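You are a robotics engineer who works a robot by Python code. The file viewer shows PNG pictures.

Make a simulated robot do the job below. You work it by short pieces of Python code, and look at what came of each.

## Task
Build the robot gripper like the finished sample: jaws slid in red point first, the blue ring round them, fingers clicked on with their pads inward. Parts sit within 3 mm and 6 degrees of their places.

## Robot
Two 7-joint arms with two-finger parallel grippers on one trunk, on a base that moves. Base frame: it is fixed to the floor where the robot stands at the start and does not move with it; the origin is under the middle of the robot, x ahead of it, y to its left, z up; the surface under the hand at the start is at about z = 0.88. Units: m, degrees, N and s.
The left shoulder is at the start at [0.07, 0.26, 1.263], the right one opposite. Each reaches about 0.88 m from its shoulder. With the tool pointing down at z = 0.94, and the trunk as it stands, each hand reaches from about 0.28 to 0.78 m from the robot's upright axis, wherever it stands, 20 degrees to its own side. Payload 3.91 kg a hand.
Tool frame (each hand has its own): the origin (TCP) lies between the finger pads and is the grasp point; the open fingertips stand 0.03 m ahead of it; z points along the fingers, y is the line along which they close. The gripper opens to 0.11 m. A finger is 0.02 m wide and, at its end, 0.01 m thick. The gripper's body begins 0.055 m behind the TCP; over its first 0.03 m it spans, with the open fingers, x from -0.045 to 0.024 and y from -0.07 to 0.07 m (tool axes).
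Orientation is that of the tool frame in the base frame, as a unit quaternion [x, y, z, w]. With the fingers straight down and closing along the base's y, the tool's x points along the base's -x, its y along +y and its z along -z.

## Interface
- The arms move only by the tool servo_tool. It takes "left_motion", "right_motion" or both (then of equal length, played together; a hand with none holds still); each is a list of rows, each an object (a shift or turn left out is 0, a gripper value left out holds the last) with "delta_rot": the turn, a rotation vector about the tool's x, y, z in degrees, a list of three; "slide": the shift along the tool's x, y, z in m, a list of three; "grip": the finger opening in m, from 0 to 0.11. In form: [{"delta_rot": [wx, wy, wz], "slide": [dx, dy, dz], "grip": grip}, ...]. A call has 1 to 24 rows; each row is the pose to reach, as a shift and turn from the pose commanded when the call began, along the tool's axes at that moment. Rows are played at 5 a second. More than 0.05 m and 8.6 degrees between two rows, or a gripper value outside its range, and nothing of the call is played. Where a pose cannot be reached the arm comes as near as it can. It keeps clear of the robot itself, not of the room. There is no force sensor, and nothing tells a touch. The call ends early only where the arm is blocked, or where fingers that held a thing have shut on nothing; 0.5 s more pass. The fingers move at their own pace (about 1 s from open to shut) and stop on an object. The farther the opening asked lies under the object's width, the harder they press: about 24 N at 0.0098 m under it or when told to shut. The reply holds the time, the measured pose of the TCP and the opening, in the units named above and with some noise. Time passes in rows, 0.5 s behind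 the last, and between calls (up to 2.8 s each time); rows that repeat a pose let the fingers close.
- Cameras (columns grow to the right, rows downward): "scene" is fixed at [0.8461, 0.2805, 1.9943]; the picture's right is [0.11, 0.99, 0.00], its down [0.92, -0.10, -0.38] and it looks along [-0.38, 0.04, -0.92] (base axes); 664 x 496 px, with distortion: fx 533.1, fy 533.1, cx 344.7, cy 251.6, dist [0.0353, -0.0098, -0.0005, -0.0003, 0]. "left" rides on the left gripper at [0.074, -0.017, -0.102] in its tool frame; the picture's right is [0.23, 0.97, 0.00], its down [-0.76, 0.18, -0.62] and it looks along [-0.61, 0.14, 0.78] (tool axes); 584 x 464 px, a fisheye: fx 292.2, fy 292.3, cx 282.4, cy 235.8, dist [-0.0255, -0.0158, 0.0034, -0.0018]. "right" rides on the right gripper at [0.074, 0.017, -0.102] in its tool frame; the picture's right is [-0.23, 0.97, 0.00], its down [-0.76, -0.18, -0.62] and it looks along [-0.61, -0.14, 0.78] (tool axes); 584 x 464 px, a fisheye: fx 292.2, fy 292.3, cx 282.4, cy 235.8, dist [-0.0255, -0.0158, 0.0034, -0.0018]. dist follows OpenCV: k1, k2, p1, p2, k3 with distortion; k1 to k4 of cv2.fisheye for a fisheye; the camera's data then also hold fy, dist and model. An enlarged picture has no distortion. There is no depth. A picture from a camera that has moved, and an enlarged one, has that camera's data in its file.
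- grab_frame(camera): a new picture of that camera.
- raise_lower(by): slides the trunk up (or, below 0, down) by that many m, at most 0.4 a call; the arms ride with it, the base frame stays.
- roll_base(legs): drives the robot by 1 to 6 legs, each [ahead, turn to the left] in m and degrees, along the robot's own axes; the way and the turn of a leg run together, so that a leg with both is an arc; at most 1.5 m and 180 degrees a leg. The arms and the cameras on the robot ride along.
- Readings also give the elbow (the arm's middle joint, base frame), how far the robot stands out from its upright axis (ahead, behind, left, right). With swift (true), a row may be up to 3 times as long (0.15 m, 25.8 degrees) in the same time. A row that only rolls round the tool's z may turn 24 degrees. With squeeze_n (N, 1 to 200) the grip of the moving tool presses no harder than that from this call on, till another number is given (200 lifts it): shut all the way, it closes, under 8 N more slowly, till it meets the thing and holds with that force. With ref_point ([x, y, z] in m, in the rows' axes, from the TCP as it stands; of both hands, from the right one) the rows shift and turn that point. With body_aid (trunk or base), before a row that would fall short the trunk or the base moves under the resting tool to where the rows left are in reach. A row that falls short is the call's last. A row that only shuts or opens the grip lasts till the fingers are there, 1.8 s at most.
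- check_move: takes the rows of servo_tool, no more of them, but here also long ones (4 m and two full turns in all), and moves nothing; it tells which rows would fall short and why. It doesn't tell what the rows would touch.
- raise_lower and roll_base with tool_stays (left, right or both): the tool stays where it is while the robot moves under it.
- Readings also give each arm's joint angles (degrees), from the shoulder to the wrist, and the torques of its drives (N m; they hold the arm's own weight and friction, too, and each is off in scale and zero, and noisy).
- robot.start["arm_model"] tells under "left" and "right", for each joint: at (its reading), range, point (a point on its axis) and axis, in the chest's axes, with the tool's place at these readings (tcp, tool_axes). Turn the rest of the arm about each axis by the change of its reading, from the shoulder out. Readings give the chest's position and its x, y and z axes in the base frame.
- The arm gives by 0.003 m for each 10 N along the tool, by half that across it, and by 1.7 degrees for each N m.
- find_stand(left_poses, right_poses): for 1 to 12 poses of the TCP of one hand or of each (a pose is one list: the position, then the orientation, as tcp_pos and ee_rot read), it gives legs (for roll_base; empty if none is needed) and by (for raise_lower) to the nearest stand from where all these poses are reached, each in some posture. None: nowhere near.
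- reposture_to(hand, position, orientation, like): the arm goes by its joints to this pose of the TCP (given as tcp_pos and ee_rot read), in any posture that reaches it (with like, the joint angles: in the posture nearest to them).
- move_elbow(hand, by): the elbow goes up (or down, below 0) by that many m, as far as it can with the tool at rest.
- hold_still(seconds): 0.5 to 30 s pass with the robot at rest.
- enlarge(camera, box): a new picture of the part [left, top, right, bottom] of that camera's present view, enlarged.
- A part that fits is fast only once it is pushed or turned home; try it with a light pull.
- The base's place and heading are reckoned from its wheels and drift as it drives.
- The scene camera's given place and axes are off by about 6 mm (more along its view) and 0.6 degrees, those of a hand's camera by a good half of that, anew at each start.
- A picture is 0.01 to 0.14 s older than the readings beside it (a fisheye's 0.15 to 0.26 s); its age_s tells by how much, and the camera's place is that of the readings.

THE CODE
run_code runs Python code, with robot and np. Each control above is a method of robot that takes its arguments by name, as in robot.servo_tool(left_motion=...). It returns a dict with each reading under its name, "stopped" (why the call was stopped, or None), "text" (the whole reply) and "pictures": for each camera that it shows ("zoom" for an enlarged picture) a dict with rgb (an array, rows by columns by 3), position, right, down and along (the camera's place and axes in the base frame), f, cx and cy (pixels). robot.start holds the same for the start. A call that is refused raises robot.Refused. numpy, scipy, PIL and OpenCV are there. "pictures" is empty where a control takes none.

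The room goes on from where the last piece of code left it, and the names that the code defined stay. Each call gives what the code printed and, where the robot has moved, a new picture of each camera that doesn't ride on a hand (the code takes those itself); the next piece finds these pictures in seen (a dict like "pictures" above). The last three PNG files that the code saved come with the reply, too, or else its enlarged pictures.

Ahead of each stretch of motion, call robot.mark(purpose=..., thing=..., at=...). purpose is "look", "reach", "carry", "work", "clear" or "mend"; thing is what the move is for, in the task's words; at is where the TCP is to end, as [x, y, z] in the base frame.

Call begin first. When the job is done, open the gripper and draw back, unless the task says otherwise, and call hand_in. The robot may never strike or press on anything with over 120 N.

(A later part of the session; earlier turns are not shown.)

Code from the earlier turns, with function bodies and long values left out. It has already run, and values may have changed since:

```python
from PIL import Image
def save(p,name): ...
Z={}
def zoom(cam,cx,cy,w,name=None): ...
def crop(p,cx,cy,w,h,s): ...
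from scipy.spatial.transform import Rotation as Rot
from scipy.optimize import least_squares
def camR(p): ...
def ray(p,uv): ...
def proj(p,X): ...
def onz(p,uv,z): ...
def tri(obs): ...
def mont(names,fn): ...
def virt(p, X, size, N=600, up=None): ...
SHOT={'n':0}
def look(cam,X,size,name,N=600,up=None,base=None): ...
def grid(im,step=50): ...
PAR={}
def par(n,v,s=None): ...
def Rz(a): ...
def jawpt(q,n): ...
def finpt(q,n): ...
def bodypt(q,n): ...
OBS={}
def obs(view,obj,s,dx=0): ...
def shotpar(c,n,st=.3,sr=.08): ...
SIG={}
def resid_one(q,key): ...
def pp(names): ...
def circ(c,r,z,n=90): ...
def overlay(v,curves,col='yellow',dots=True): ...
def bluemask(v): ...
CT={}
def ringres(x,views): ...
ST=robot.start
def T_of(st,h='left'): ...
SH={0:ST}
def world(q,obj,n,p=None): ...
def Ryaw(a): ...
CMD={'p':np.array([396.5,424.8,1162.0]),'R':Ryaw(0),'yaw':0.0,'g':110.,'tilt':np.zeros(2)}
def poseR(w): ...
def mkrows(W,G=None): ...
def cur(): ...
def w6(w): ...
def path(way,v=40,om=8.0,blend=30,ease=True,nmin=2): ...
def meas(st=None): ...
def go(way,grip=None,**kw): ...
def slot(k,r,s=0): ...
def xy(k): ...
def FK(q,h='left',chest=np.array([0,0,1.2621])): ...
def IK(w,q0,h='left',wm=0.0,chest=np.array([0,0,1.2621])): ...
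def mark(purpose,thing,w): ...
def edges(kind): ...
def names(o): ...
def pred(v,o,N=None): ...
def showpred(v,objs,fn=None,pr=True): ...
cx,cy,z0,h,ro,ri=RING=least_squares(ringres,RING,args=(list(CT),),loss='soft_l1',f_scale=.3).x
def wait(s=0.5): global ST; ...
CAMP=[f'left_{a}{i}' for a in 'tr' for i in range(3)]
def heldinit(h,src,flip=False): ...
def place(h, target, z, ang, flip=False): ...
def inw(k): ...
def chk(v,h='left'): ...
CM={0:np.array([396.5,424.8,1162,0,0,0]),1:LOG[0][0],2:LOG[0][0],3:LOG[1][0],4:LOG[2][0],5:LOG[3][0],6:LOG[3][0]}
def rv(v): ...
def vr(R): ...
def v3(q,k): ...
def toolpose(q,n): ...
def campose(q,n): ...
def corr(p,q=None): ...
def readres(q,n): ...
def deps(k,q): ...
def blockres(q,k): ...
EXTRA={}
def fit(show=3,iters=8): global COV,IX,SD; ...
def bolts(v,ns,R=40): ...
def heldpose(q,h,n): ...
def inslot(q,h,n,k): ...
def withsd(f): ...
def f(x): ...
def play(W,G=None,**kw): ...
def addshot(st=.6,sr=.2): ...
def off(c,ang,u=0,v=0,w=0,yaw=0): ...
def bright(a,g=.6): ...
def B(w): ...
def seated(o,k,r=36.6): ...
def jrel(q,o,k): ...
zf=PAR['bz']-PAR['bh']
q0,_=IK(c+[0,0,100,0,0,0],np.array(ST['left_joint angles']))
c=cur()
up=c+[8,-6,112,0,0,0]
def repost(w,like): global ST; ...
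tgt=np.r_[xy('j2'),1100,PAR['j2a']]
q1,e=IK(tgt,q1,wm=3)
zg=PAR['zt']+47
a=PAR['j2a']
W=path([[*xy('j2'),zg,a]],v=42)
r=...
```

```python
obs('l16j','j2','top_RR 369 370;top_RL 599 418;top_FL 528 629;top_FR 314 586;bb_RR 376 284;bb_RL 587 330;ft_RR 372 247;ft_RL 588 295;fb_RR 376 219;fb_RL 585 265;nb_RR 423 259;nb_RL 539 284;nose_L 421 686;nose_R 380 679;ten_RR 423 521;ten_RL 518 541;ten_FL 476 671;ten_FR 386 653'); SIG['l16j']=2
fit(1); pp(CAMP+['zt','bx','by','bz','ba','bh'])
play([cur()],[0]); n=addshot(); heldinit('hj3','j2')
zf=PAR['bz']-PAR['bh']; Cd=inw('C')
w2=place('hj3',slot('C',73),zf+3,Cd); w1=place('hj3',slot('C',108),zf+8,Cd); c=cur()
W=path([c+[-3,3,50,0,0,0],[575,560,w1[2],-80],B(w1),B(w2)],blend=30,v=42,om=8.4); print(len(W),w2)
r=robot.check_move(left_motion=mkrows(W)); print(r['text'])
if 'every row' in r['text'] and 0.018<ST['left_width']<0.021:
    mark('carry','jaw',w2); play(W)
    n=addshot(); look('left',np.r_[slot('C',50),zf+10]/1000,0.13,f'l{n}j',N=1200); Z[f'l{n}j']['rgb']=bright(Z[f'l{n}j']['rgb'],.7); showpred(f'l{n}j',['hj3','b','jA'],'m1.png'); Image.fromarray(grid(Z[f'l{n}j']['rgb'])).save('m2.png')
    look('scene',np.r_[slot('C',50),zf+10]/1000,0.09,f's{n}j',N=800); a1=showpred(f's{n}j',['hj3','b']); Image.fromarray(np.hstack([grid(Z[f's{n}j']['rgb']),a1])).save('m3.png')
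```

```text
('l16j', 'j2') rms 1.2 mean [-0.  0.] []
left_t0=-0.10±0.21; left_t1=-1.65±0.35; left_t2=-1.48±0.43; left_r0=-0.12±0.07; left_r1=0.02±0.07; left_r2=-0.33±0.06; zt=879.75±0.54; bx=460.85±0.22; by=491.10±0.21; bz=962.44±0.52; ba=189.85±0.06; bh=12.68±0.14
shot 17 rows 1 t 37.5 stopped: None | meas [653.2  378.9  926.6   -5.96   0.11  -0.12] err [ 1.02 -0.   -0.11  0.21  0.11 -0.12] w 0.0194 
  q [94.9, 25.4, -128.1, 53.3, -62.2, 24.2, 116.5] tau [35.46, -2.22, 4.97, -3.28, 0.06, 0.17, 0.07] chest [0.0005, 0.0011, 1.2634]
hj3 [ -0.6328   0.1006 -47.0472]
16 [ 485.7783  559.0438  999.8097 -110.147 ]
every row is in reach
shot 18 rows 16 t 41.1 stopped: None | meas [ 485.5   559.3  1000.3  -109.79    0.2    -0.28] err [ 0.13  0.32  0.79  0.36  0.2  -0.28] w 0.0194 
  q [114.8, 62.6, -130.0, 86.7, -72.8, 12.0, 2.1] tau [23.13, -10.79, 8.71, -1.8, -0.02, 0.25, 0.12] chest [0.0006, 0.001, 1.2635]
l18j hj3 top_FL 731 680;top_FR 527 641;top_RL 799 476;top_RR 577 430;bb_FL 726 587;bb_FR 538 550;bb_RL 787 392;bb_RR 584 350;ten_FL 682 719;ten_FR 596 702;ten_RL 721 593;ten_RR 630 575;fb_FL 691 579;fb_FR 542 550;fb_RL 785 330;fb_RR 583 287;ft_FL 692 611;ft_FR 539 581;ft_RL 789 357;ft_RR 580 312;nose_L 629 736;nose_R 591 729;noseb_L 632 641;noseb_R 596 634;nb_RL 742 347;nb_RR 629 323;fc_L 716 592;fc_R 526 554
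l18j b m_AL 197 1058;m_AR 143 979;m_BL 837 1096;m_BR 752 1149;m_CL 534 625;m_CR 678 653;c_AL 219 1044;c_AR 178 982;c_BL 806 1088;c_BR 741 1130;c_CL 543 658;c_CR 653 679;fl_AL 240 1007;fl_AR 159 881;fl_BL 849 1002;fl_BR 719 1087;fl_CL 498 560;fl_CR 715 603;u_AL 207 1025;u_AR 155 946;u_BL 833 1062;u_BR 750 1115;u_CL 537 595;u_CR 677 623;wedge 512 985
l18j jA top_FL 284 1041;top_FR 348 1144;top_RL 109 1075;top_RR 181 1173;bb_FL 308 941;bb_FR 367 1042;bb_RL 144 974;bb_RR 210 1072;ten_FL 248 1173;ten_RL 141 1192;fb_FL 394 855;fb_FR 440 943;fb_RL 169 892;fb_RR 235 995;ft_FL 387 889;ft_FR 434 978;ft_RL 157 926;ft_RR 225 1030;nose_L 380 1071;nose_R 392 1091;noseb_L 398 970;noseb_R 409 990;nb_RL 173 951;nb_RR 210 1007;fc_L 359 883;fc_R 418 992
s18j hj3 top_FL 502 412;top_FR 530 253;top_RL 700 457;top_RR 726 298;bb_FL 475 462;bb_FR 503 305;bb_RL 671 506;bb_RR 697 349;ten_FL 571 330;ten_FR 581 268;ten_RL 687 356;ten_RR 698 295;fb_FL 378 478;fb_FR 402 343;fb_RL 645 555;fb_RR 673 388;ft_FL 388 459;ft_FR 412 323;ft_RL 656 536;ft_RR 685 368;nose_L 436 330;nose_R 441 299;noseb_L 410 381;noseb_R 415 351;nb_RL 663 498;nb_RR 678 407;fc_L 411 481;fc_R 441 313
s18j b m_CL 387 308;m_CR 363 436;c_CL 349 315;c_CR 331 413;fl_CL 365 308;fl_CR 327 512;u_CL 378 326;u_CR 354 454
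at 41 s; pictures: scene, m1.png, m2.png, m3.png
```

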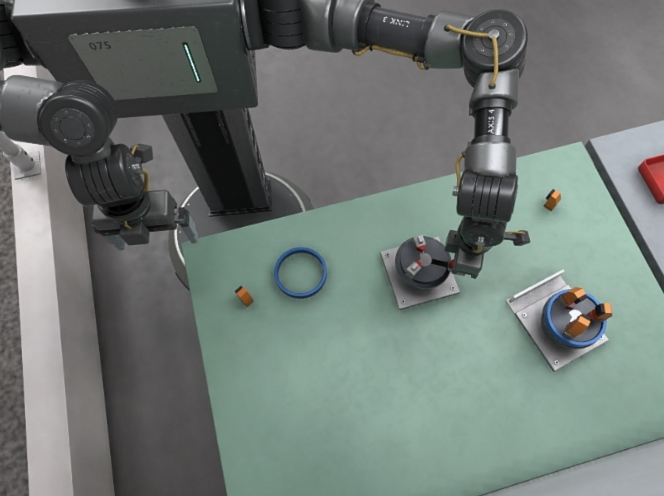

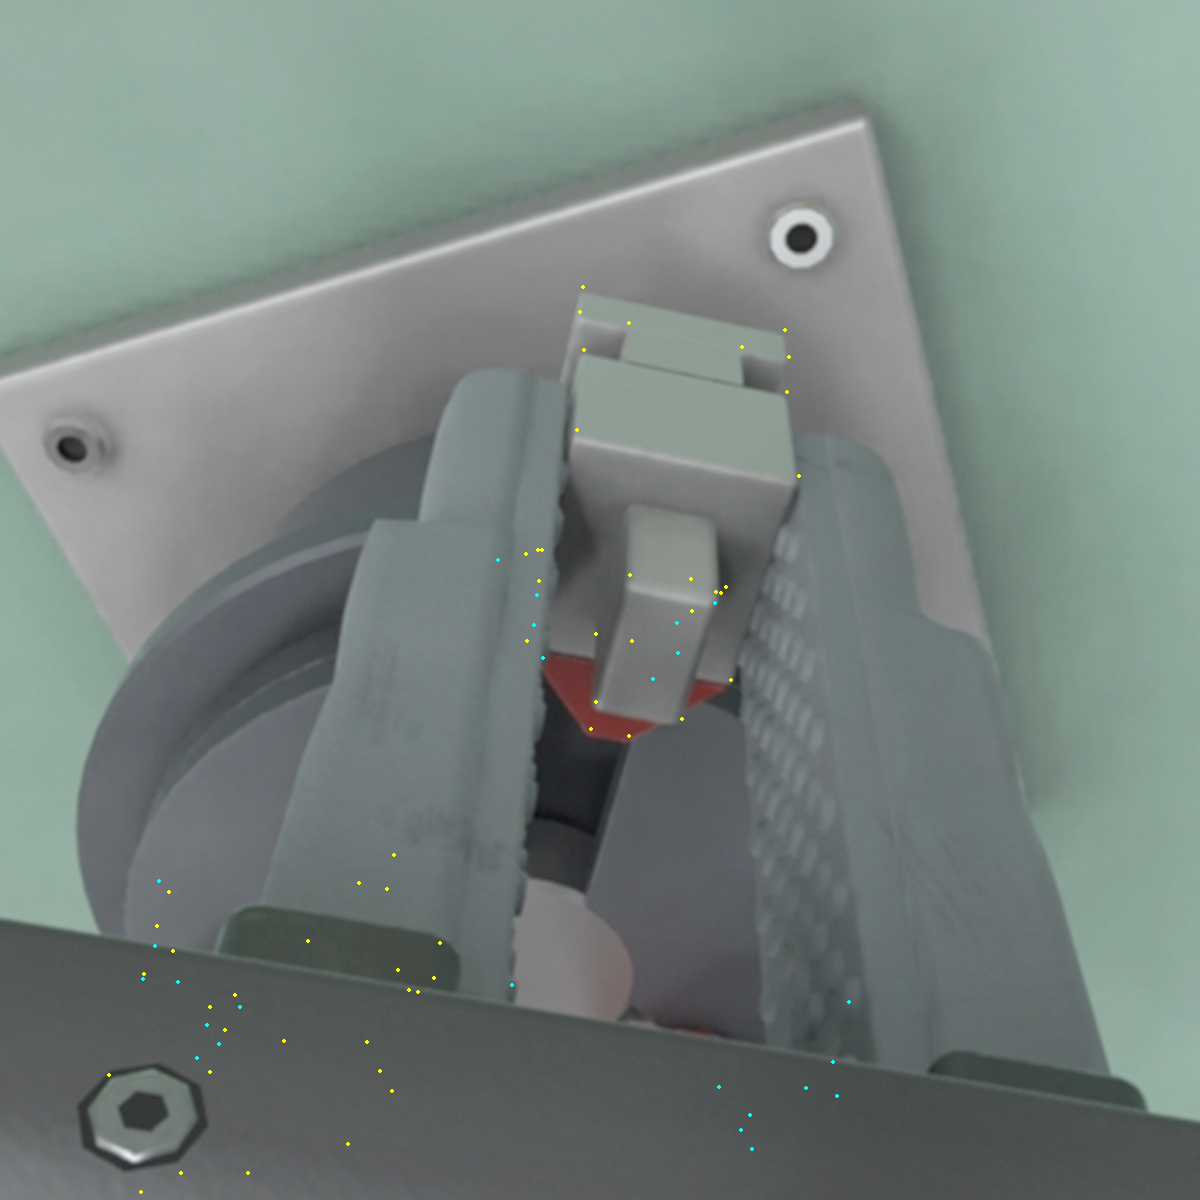

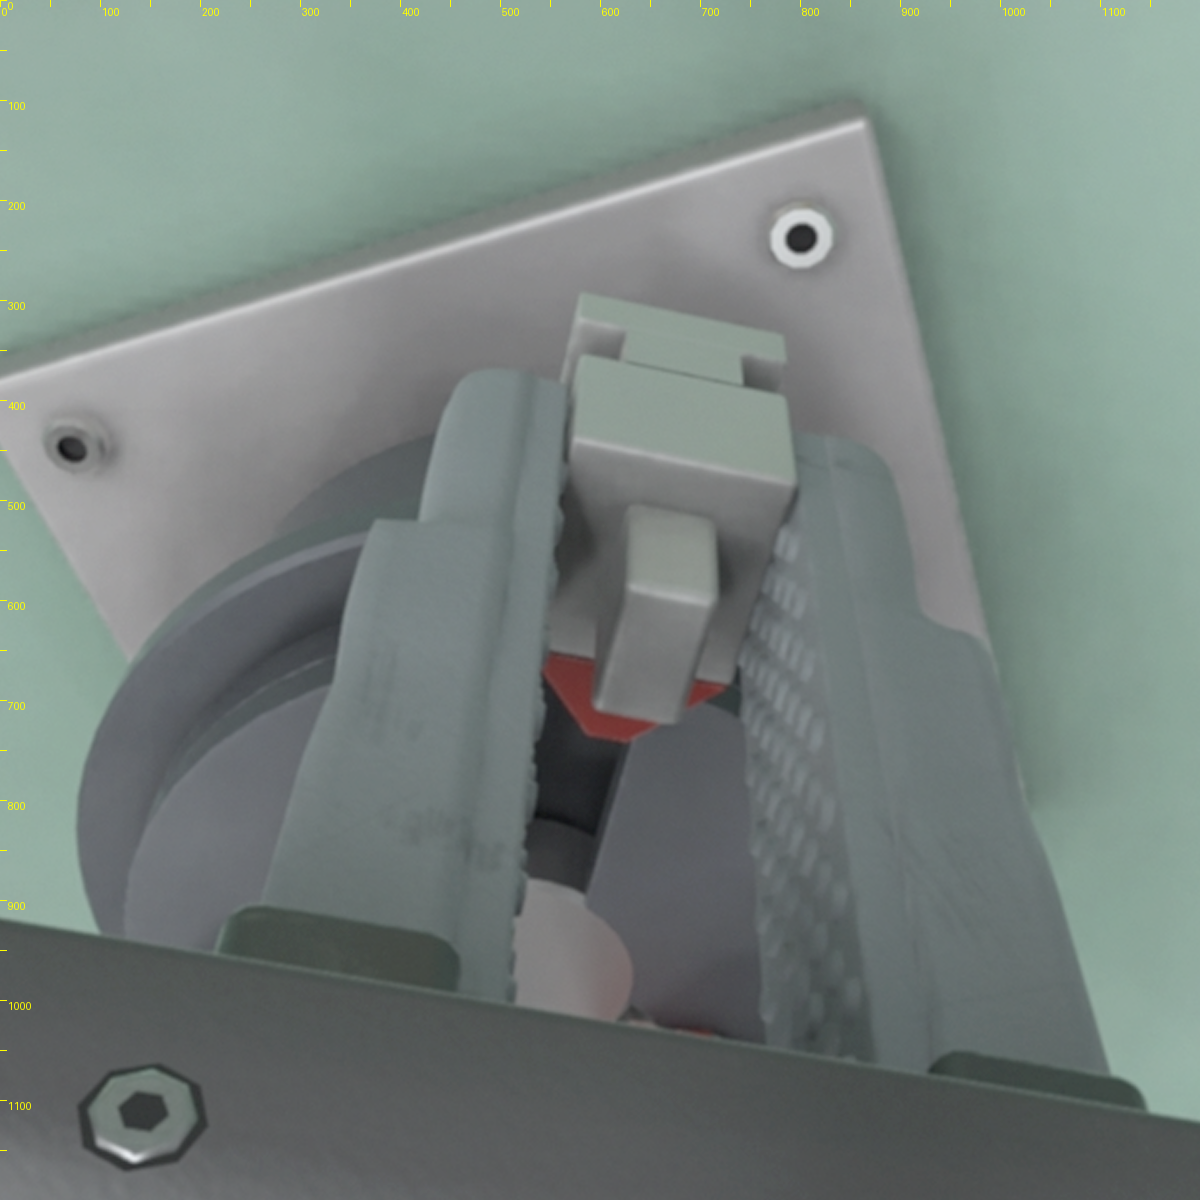

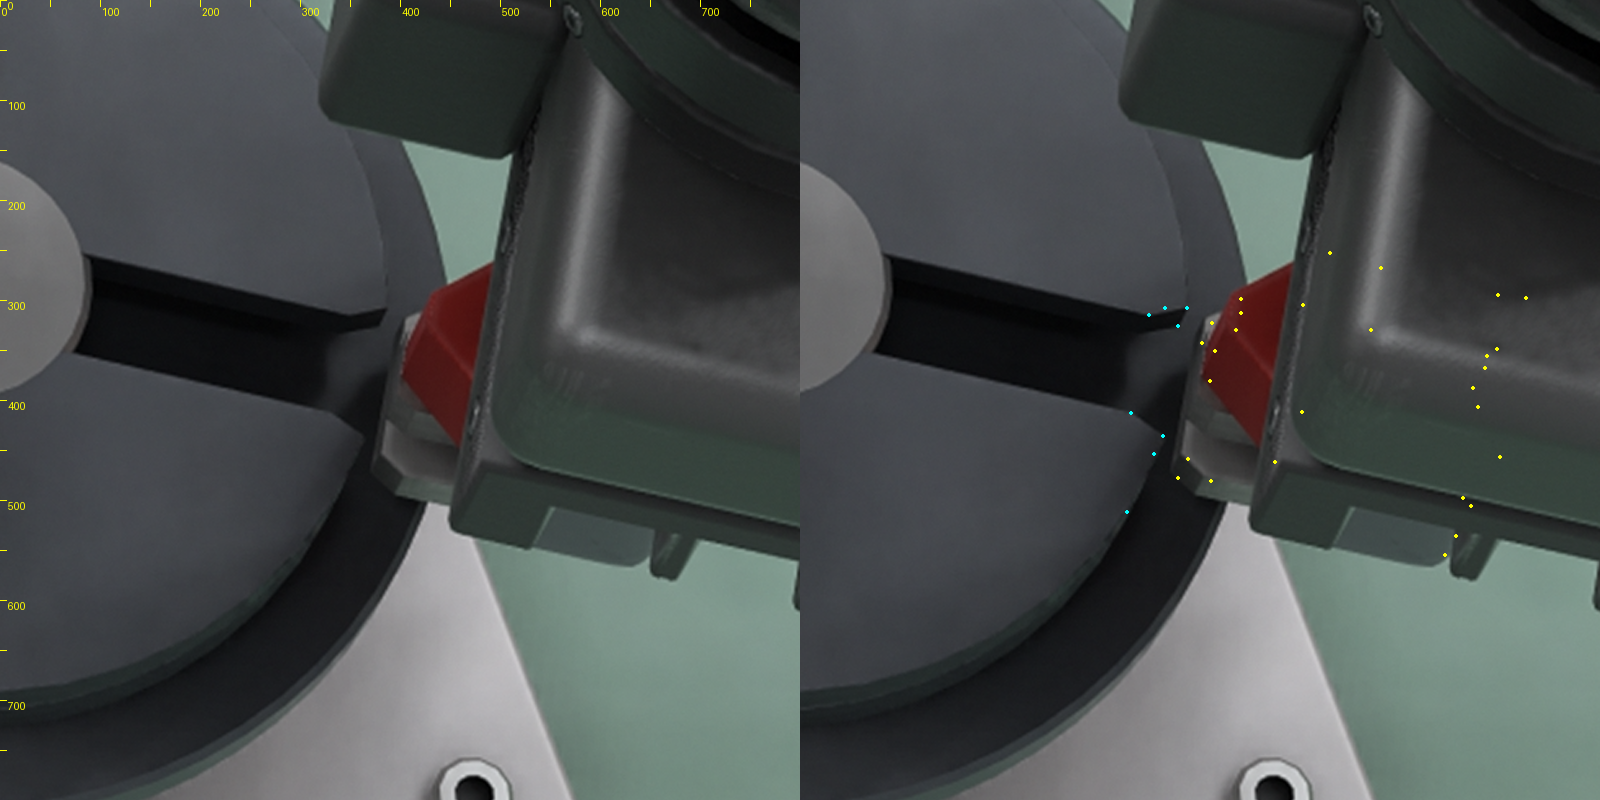

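```python
obs('l18j','hj3','top_RR 573 439;top_RL 797 485;top_FL 728 685;bb_RR 581 354;bb_RL 785 397;ft_RR 577 319;ft_RL 787 363;fb_RR 580 292;fb_RL 783 335;nb_RR 626 329;nb_RL 741 354;nose_L 627 742;nose_R 587 735;ten_RR 626 584;ten_RL 717 602;ten_FL 678 725;ten_FR 592 709')
bolts('l18j',['p2','p4'],30)
obs('s18j','hj3','fb_FL 371 470;ft_FL 381 452;fc_L 404 475;noseb_L 403 374;nose_L 429 323;nose_R 434 292;ft_FR 406 317')
obs('s18j','b','m_CL 387 308;c_CL 349 315;m_CR 364 437;c_CR 332 413')
SIG['l18j']=SIG['s18j']=2
def onslot(v,uvs,k,sgn):
    def f(q):
        X=onz(corr(Z[v],q),uvs,q['bz']/1000)*1000-[q['bx'],q['by'],0]
        return ((X@Rz(q['ba']+120*'ABC'.index(k)))[:,1]-sgn*q['sw'])/.2
    return f
EXTRA['e18']=onslot('l18j',[(632,740),(586,895)],'C',-1)
fit(4); print(EXTRA['e18'](PAR)*.2); rel=withsd(lambda q:inslot(q,'hj3',18,'C')); pp(CAMP+['zt','bx','by','bz','ba','bh']+['hj3'+a for a in 'xyzapr']); print(v3(PAR,'left18_t'),v3(PAR,'left18_r'),v3(PAR,'cmd_t'))
b=(PAR['bx'],PAR['by']);bz=PAR['bz'];zf=bz-PAR['bh']
Image.fromarray(overlay('l18j',[circ(b,14.8,bz,60),circ(b,49.5,zf,160),circ(b,49.5,bz,160),circ(b,58.3,zf,160)])).save('m3.png')
```

```text
l18j p2 pred [ 73. 418.] found [ 69.1 442.6] [ 24   9 168]
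l18j p4 pred [818. 207.] found [801.5 230.9] [ 29  11 239]
('l18j', 'hj3') rms 1.5 mean [-0.4  0.3] []
('l18j', 'pt') rms 9.9 mean [ 3.7 -7.3] [('p2', array([  0., -12.])), ('p4', array([ 7., -3.]))]
('s18j', 'hj3') rms 1.6 mean [0.6 1.2] []
('s18j', 'b') rms 0.8 mean [-0.1 -0.4] []
[0.1933 0.2416]
rel (inward,left,up,roll,pitch,yaw) [-72.16  -0.02   3.7    0.1    0.39  -0.27] +- [0.14 0.15 0.33 0.2  0.22 0.24]
left_t0=-0.11±0.20; left_t1=-1.47±0.34; left_t2=-1.43±0.42; left_r0=-0.05±0.07; left_r1=0.02±0.07; left_r2=-0.32±0.06; zt=879.67±0.52; bx=460.93±0.20; by=491.14±0.20; bz=962.37±0.50; ba=189.86±0.06; bh=12.66±0.14; hj3x=-0.02±0.20; hj3y=-0.22±0.12; hj3z=-46.79±0.54; hj3a=-0.38±0.21; hj3p=0.11±0.21; hj3r=-0.11±0.18
[-0.1169 -0.3704  0.3981] [ 0.1691 -0.2654  0.0946] [0.4481 0.0271 0.3009]
at 41 s; pictures: m3.png
```

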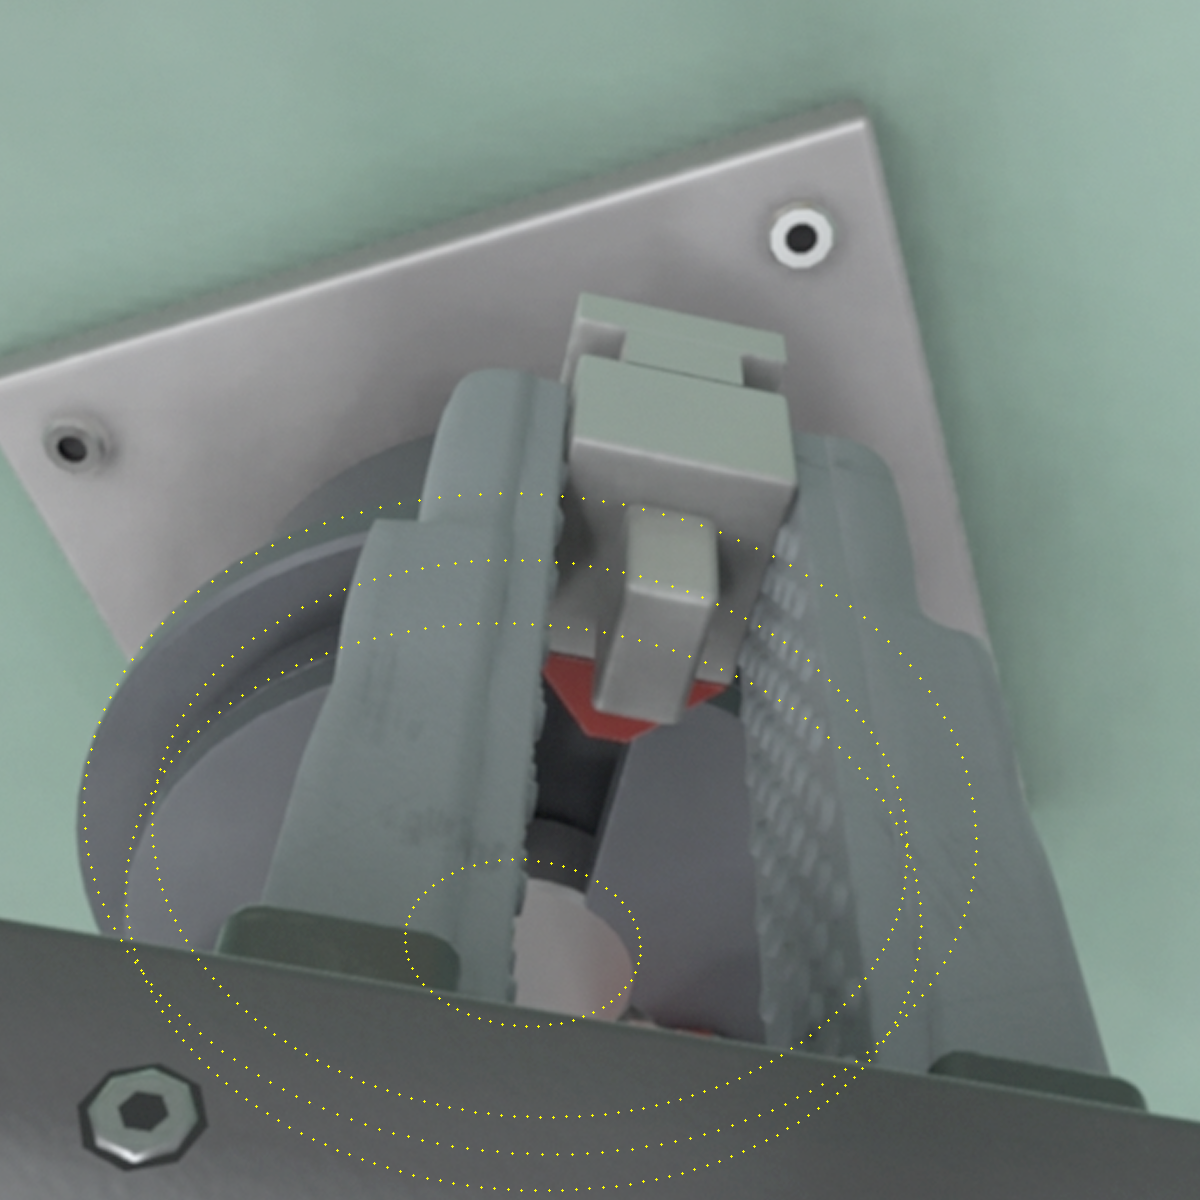

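```python
del OBS[('l18j','pt')]; del EXTRA['e18']
wait(0.5); n=addshot()
look('left',np.r_[slot('C',50),zf+10]/1000,0.13,f'l{n}j',N=1200); Z[f'l{n}j']['rgb']=bright(Z[f'l{n}j']['rgb'],.7)
Image.fromarray(grid(overlay(f'l{n}j',[circ(b,14.8,bz,60),circ(b,49.5,zf,160),circ(b,49.5,bz,160),circ(b,58.3,zf,160)]))).save('m2.png')
bolts(f'l{n}j',['p2','p4'],40)
look('scene',np.r_[slot('C',50),zf+10]/1000,0.09,f's{n}j',N=800); a1=showpred(f's{n}j',['hj3','b']); Image.fromarray(np.hstack([grid(Z[f's{n}j']['rgb']),a1])).save('m3.png')
```

```text
shot 19 t 41.6 meas [ 485.4   559.7  1000.3  -109.79    0.13   -0.19] err [ 0.03  0.72  0.79  0.36  0.13 -0.19] w 0.0194
l19j p2 pred [ 68. 429.] found [ 73.  415.8] [ 27  24 496]
l19j p4 pred [810. 228.] found [818.1 200.4] [ 29  28 665]
s19j hj3 top_FL 497 406;top_FR 526 247;top_RL 695 452;top_RR 723 293;bb_FL 471 456;bb_FR 500 299;bb_RL 666 501;bb_RR 694 344;ten_FL 566 324;ten_FR 577 262;ten_RL 683 351;ten_RR 694 290;fb_FL 374 471;fb_FR 399 336;fb_RL 641 550;fb_RR 670 383;ft_FL 383 452;ft_FR 409 316;ft_RL 652 531;ft_RR 682 363;nose_L 431 324;nose_R 437 293;noseb_L 406 375;noseb_R 412 344;nb_RL 659 492;nb_RR 675 401;fc_L 407 474;fc_R 438 306
s19j b m_CL 387 307;m_CR 363 435;c_CL 349 314;c_CR 331 412;fl_CL 365 307;fl_CR 327 511;u_CL 378 325;u_CR 354 453
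at 42 s; pictures: scene, m2.png, m3.png
```

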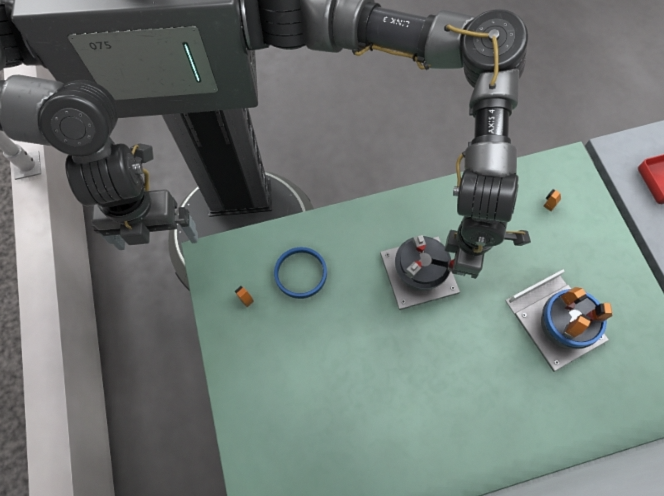

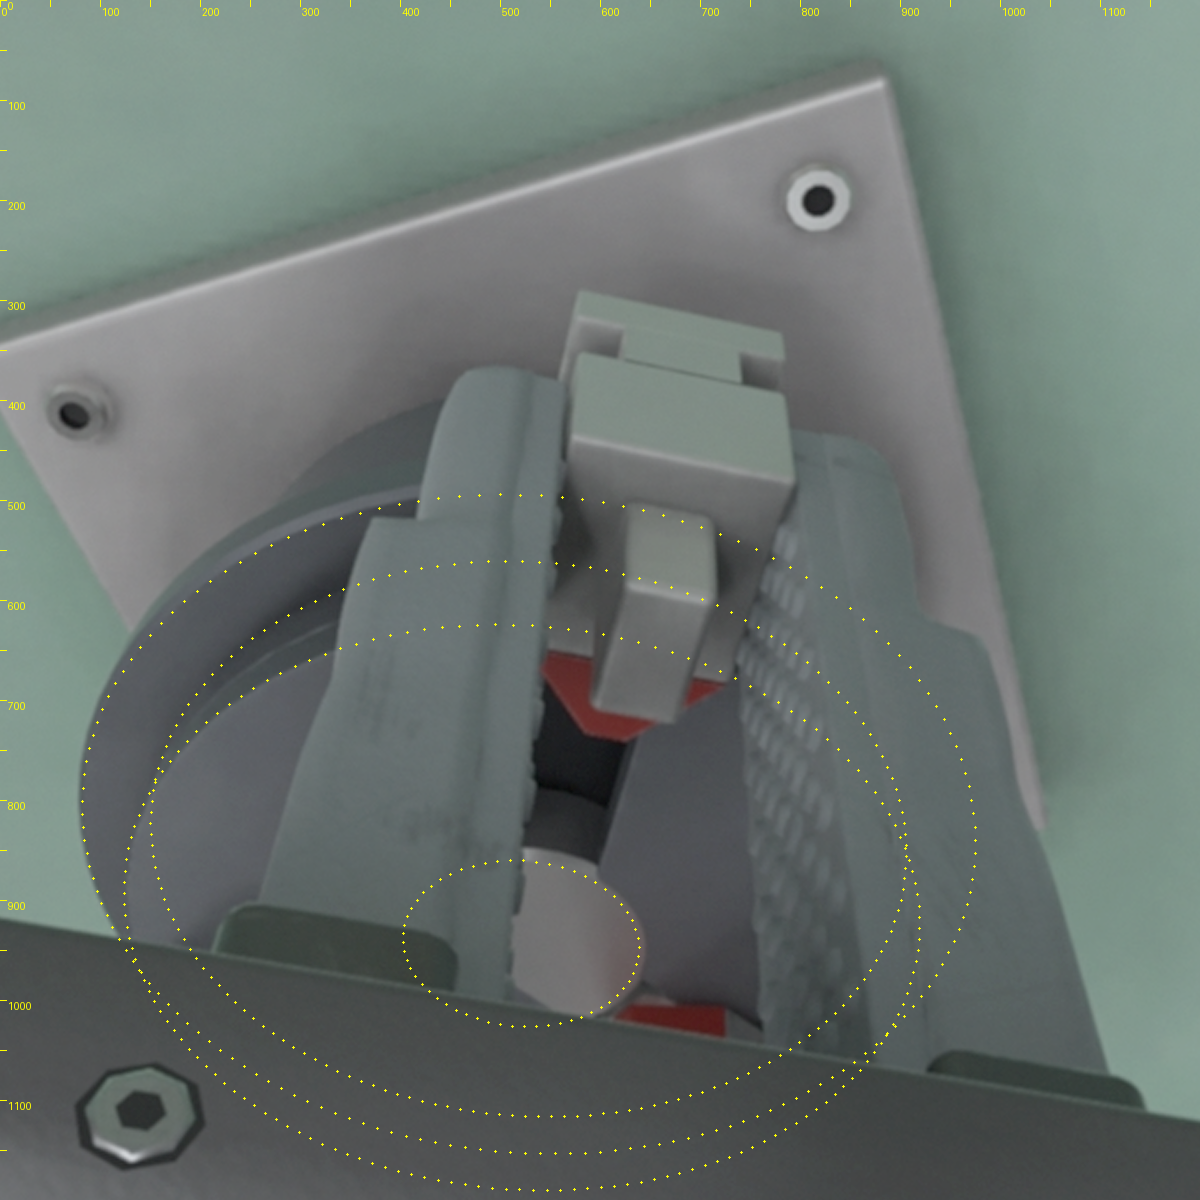

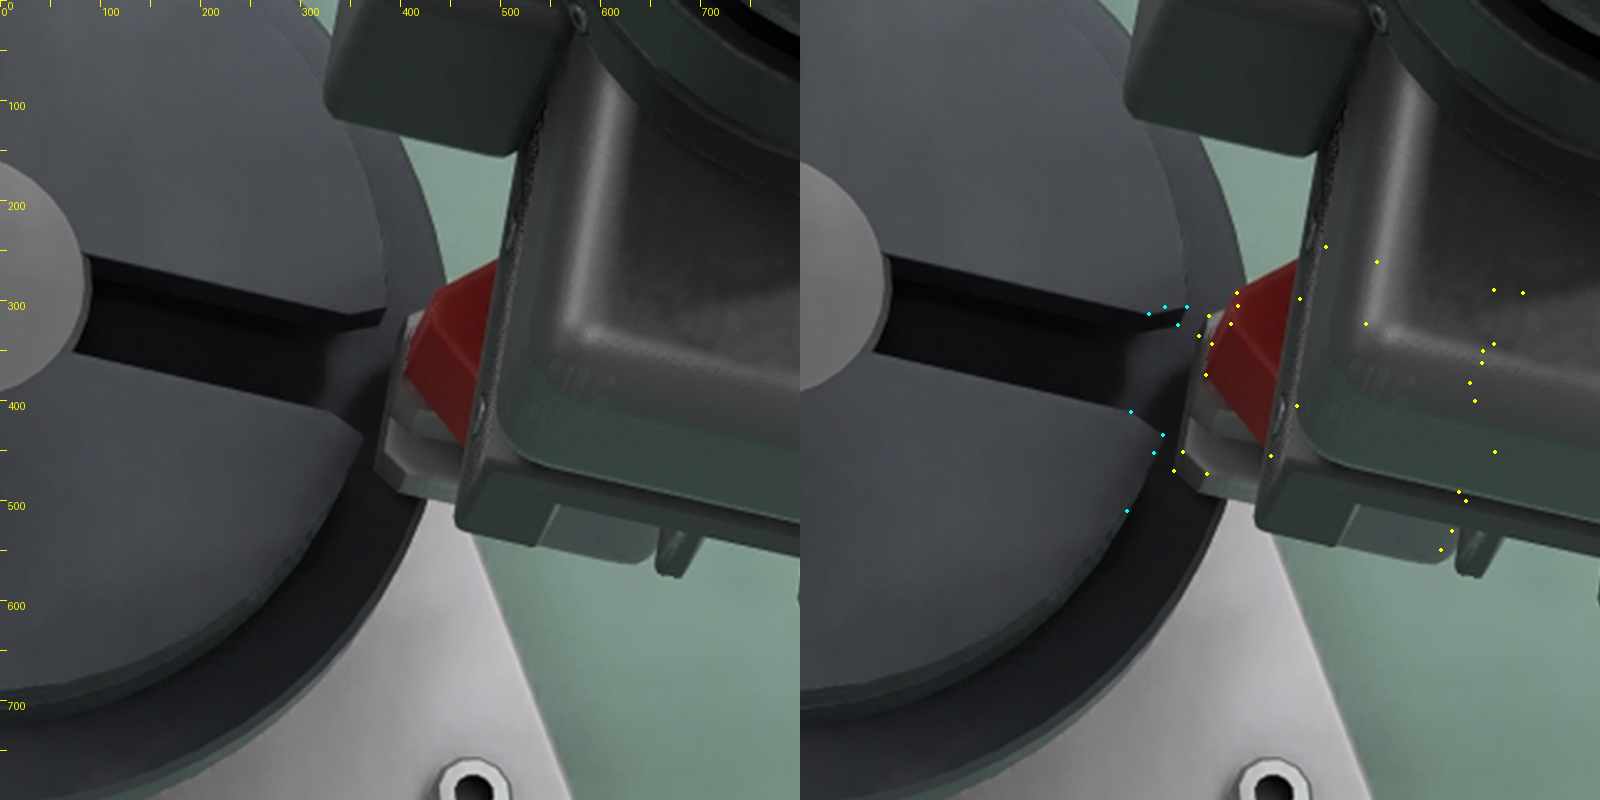

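```python
obs('s19j','hj3','fb_FL 374 467;ft_FL 384 449;fc_L 407 472;noseb_L 406 371;nose_L 432 320;nose_R 437 289;ft_FR 409 314'); SIG['s19j']=SIG['l19j']=2
EXTRA['e19']=onslot('l19j',[(637,738),(598,866)],'C',-1)
fit(4); print(EXTRA['e19'](PAR)*.2); rel=withsd(lambda q:inslot(q,'hj3',19,'C')); print(v3(PAR,'left19_t'),v3(PAR,'left19_r'),v3(PAR,'cmd_t'))
c=cur(); Cd=inw('C'); dv=-rel[1]; dw=-rel[2]+.35; L=-rel[0]-36.2+1.6
if abs(dv)<1.2 and -5<dw<-2:
    W=[off(c,Cd,.3,dv*.6,dw*.6),off(c,Cd,1,dv,dw)]+[off(c,Cd,u,dv,dw) for u in (2.5,5,9,14,20,26,31,L-3.5,L-1,L)]
    mark('work','jaw',W[-1]); play(W)
    n=addshot(1.2,.4); look('left',np.r_[slot('C',30),zf+15]/1000,0.11,f'l{n}j',N=1000); Z[f'l{n}j']['rgb']=bright(Z[f'l{n}j']['rgb'],.7); save(Z[f'l{n}j'],'m1.png')
    look('scene',np.r_[slot('C',5),zf+20]/1000,0.11,f's{n}j',N=1000); showpred(f's{n}j',['hj3','jA'],'m2.png')
    print(inslot(PAR,'hj3',n,'C'))
```

```text
('s18j', 'hj3') rms 0.8 mean [0.1 0.1] []
('s18j', 'b') rms 0.7 mean [-0.2 -0.2] []
('l19j', 'pt') rms 0.6 mean [ 0.4 -0.1] []
('s19j', 'hj3') rms 0.8 mean [0.  0.3] []
[-0.0103  0.0525]
rel (inward,left,up,roll,pitch,yaw) [-72.32  -0.55   3.82   0.11   0.22   0.04] +- [0.13 0.14 0.32 0.19 0.21 0.22]
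[-0.3542 -0.0012  0.3285] [ 0.0135 -0.0734  0.1614] [0.4294 0.0306 0.3115]
shot 20 rows 12 t 44.3 stopped: None | meas [ 473.9   524.7   996.4  -109.79    0.26   -0.38] err [ 1.    1.32  0.36  0.36  0.26 -0.38] w 0.0194 
  q [114.4, 63.3, -127.8, 95.3, -73.3, 8.8, 9.9] tau [21.55, -10.4, 8.76, 0.26, -0.06, 0.98, 0.09] chest [0.0014, 0.0011, 1.2627]
s20j hj3 top_FL 651 568;top_FR 681 407;top_RL 852 613;top_RR 881 453;bb_FL 629 620;bb_FR 659 461;bb_RL 827 664;bb_RR 856 506;ten_FL 717 483;ten_FR 729 421;ten_RL 836 510;ten_RR 847 448;fb_FL 534 637;fb_FR 561 500;fb_RL 806 715;fb_RR 837 546;ft_FL 542 617;ft_FR 569 480;ft_RL 815 695;ft_RR 846 525;nose_L 584 485;nose_R 590 454;noseb_L 563 538;noseb_R 569 507;nb_RL 822 656;nb_RR 839 564;fc_L 566 639;fc_R 599 470
s20j jA top_FL 461 215;top_FR 295 258;top_RL 395 34;top_RR 230 76;bb_FL 440 270;bb_FR 277 313;bb_RL 376 91;bb_RR 213 133;ten_FL 413 147;ten_FR 349 164;ten_RL 375 40;ten_RR 310 57;fb_FL 437 391;fb_FR 296 428;fb_RL 365 138;fb_RR 192 183;ft_FL 445 370;ft_FR 304 407;ft_RL 372 116;ft_RR 198 161;nose_L 420 304;nose_R 387 312;noseb_L 400 358;noseb_R 368 366;nb_RL 333 127;nb_RR 238 151;fc_L 453 341;fc_R 278 387
[-35.9442   0.2828   0.2912   0.2427   0.4549   0.1534]
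at 44 s; pictures: scene, m1.png, m2.png
```

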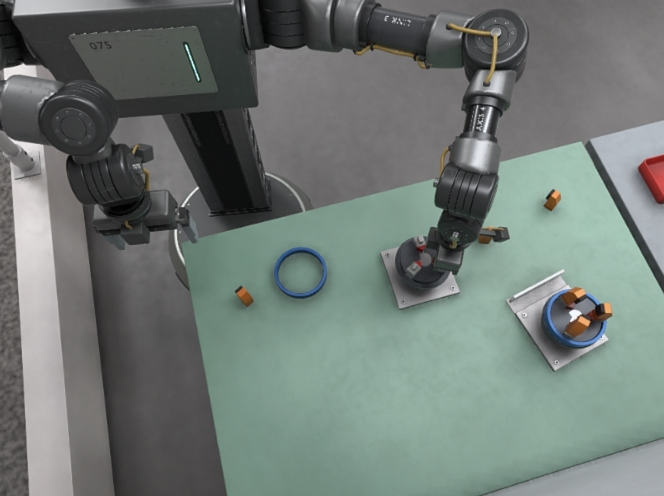

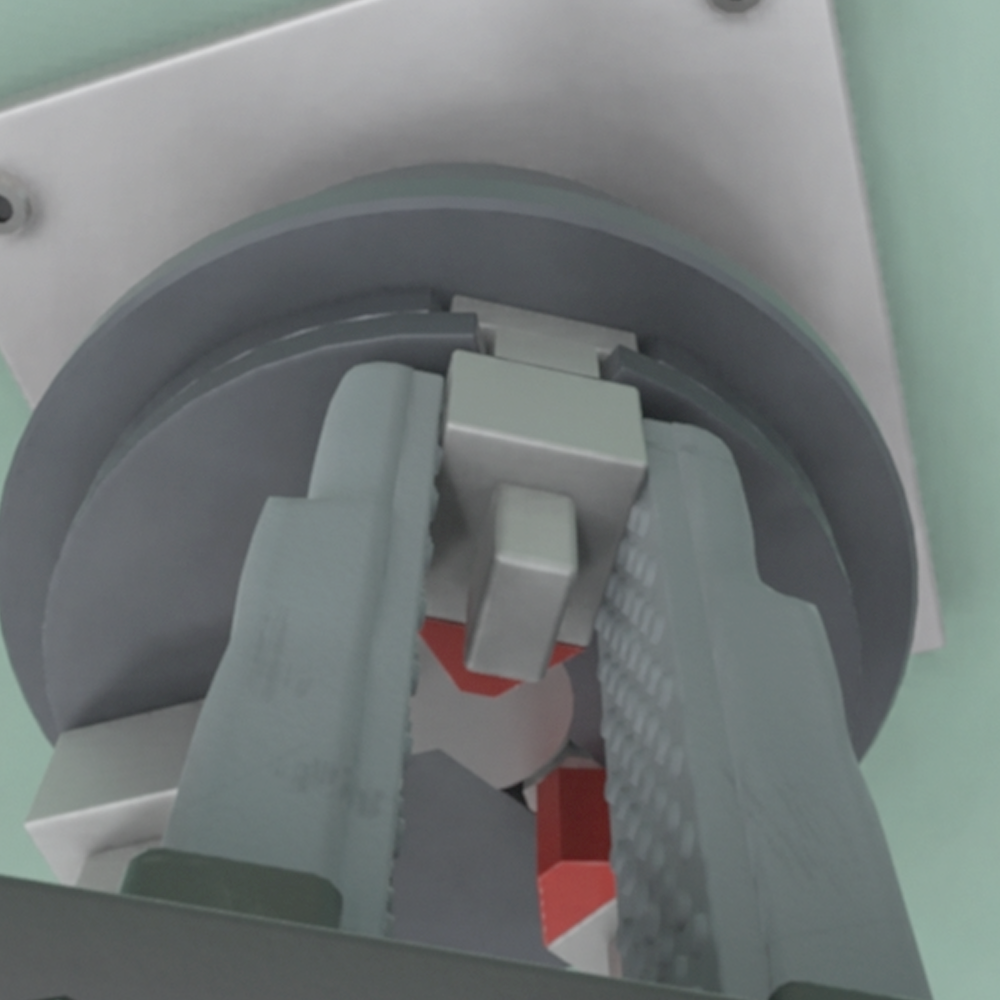

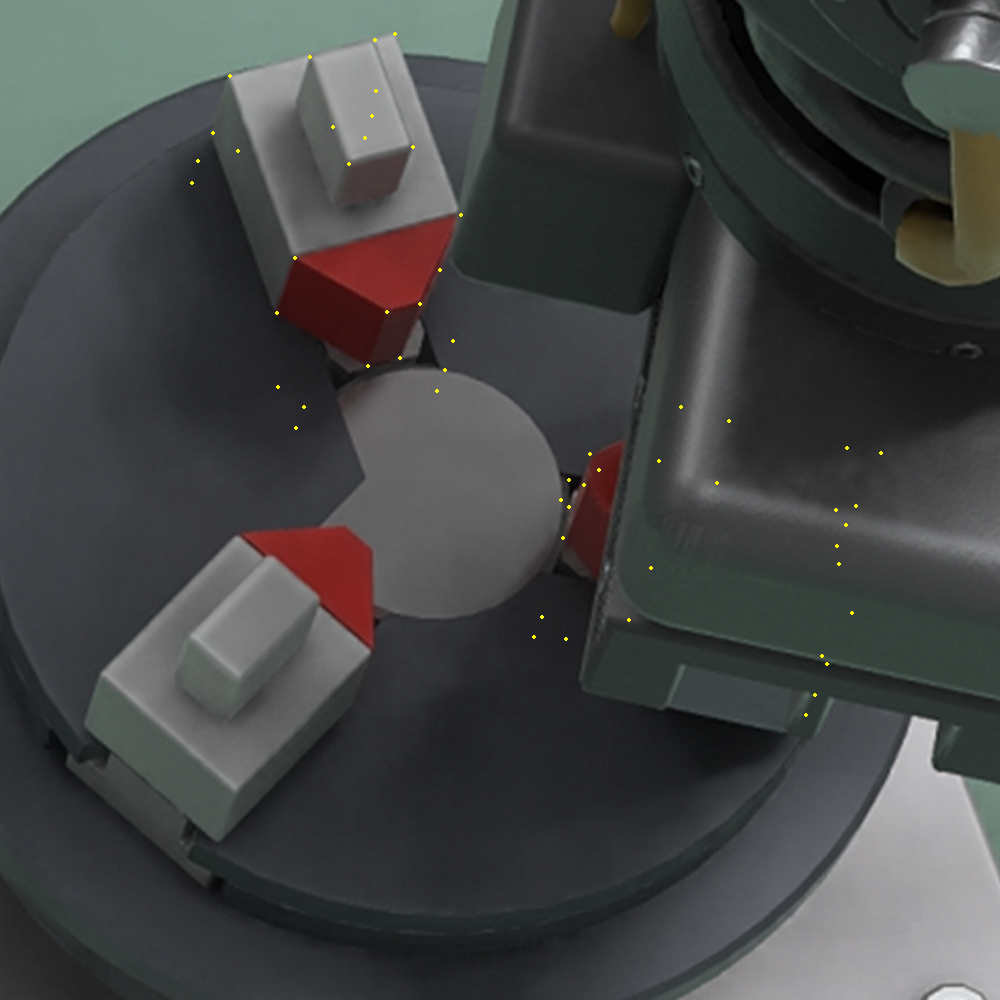

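```python
RING=least_squares(ringres,RING,args=(list(CT),),loss='soft_l1',f_scale=.3).x; print(RING,PAR['zt'])
sa=PAR['ba']-60; psi=sa-270; rg=53.5
gp=RING[:2]+(Rz(sa)@[rg,0,0])[:2]; zr=RING[2]+RING[3]-8.3+30
c=cur()
W=path([off(c,0,0,0,62),B([*(gp*.7+c[:2]*.3),c[2]+45,psi*.8+c[3]*.2]),B([*gp,zr+50,psi]),B([*gp,zr,psi])],blend=25,v=40,om=8.4)
print(len(W),np.round(W)[:,:4]); r=robot.check_move(left_motion=mkrows(W)); print(r['text'])
if 'every row' in r['text']:
    mark('clear','jaw',c); play([c],[36])
    mark('reach','blue ring',W[-1]); play(W)
    n=addshot(); look('left',np.r_[gp,892]/1000,0.07,f'l{n}r',N=900); cx,cy,z0,h,ro,ri=RING
    Z[f'l{n}r']['rgb']=bright(Z[f'l{n}r']['rgb'],.7)
    Image.fromarray(grid(overlay(f'l{n}r',[circ((cx,cy),r,z,200) for r in (ro,ri) for z in (PAR['zt'],z0+h)]))).save('m1.png')
    look('scene',np.r_[slot('C',0),zf+22]/1000,0.12,f's{n}b',N=1100); seated('jB','B',36.2); seated('jC','C',36.2); showpred(f's{n}b',['jB','jC'],'m2.png')
    save(robot.grab_frame(camera='left')['pictures']['left'],'m3.png')
```

```text
[435.6176 228.0517 880.7219  16.7578  57.8326  50.5988] 879.6036210736698
12 [[ 473.  523. 1012. -110.]
 [ 473.  522. 1043. -110.]
 [ 463.  490. 1055. -115.]
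 [ 453.  452. 1051. -120.]
 [ 442.  415. 1047. -125.]
 [ 431.  377. 1044. -130.]
 [ 421.  341. 1034. -134.]
 [ 413.  312. 1009. -137.]
 [ 405.  284.  982. -139.]
 [ 401.  270.  953. -140.]
 [ 401.  269.  930. -140.]
 [ 401.  269.  919. -140.]]
every row is in reach
shot 21 rows 1 t 45.2 stopped: None | meas [ 473.7   523.5   996.3  -110.2    -0.07    0.09] err [ 0.8   0.12  0.26 -0.06 -0.07  0.09] w 0.0363 
  q [114.2, 63.1, -127.8, 95.0, -73.4, 9.4, 9.4] tau [20.88, -10.03, 8.02, -1.45, 0.09, 0.17, 0.02] chest [0.0013, 0.0008, 1.2624]
shot 22 rows 12 t 48.2 stopped: None | meas [ 401.6   269.7   919.7  -140.01   -0.29    0.14] err [ 0.7   0.61  0.83  0.13 -0.29  0.14] w 0.0363 
  q [98.4, 38.8, -122.5, 126.8, -63.7, -10.4, 33.8] tau [23.78, -2.71, 6.47, 1.07, 0.08, 0.15, 0.05] chest [0.0008, 0.0006, 1.2629]
s22b jB top_FL 327 597;top_FR 462 714;top_RL 189 739;top_RR 325 857;bb_FL 310 650;bb_FR 443 765;bb_RL 173 789;bb_RR 307 906;ten_FL 358 617;ten_FR 410 663;ten_RL 276 701;ten_RR 329 747;fb_FL 355 648;fb_FR 469 747;fb_RL 154 830;fb_RR 296 954;ft_FL 362 628;ft_FR 477 727;ft_RL 160 810;ft_RR 303 935;nose_L 435 589;nose_R 461 612;noseb_L 416 641;noseb_R 442 664;nb_RL 193 839;nb_RR 270 906;fc_L 331 635;fc_R 473 758
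s22b jC top_FL 748 635;top_FR 779 474;top_RL 950 682;top_RR 980 520;bb_FL 725 687;bb_FR 756 527;bb_RL 924 733;bb_RR 954 573;ten_FL 816 551;ten_FR 828 488;ten_RL 935 579;ten_RR 947 516;fb_FL 629 703;fb_FR 656 565;fb_RL 901 783;fb_RR 933 613;ft_FL 637 683;ft_FR 665 545;ft_RL 911 763;ft_RR 943 592;nose_L 681 551;nose_R 687 520;noseb_L 659 604;noseb_R 665 573;nb_RL 919 724;nb_RR 936 631;fc_L 661 705;fc_R 695 535
at 48 s; pictures: scene, m1.png, m2.png, m3.png
```

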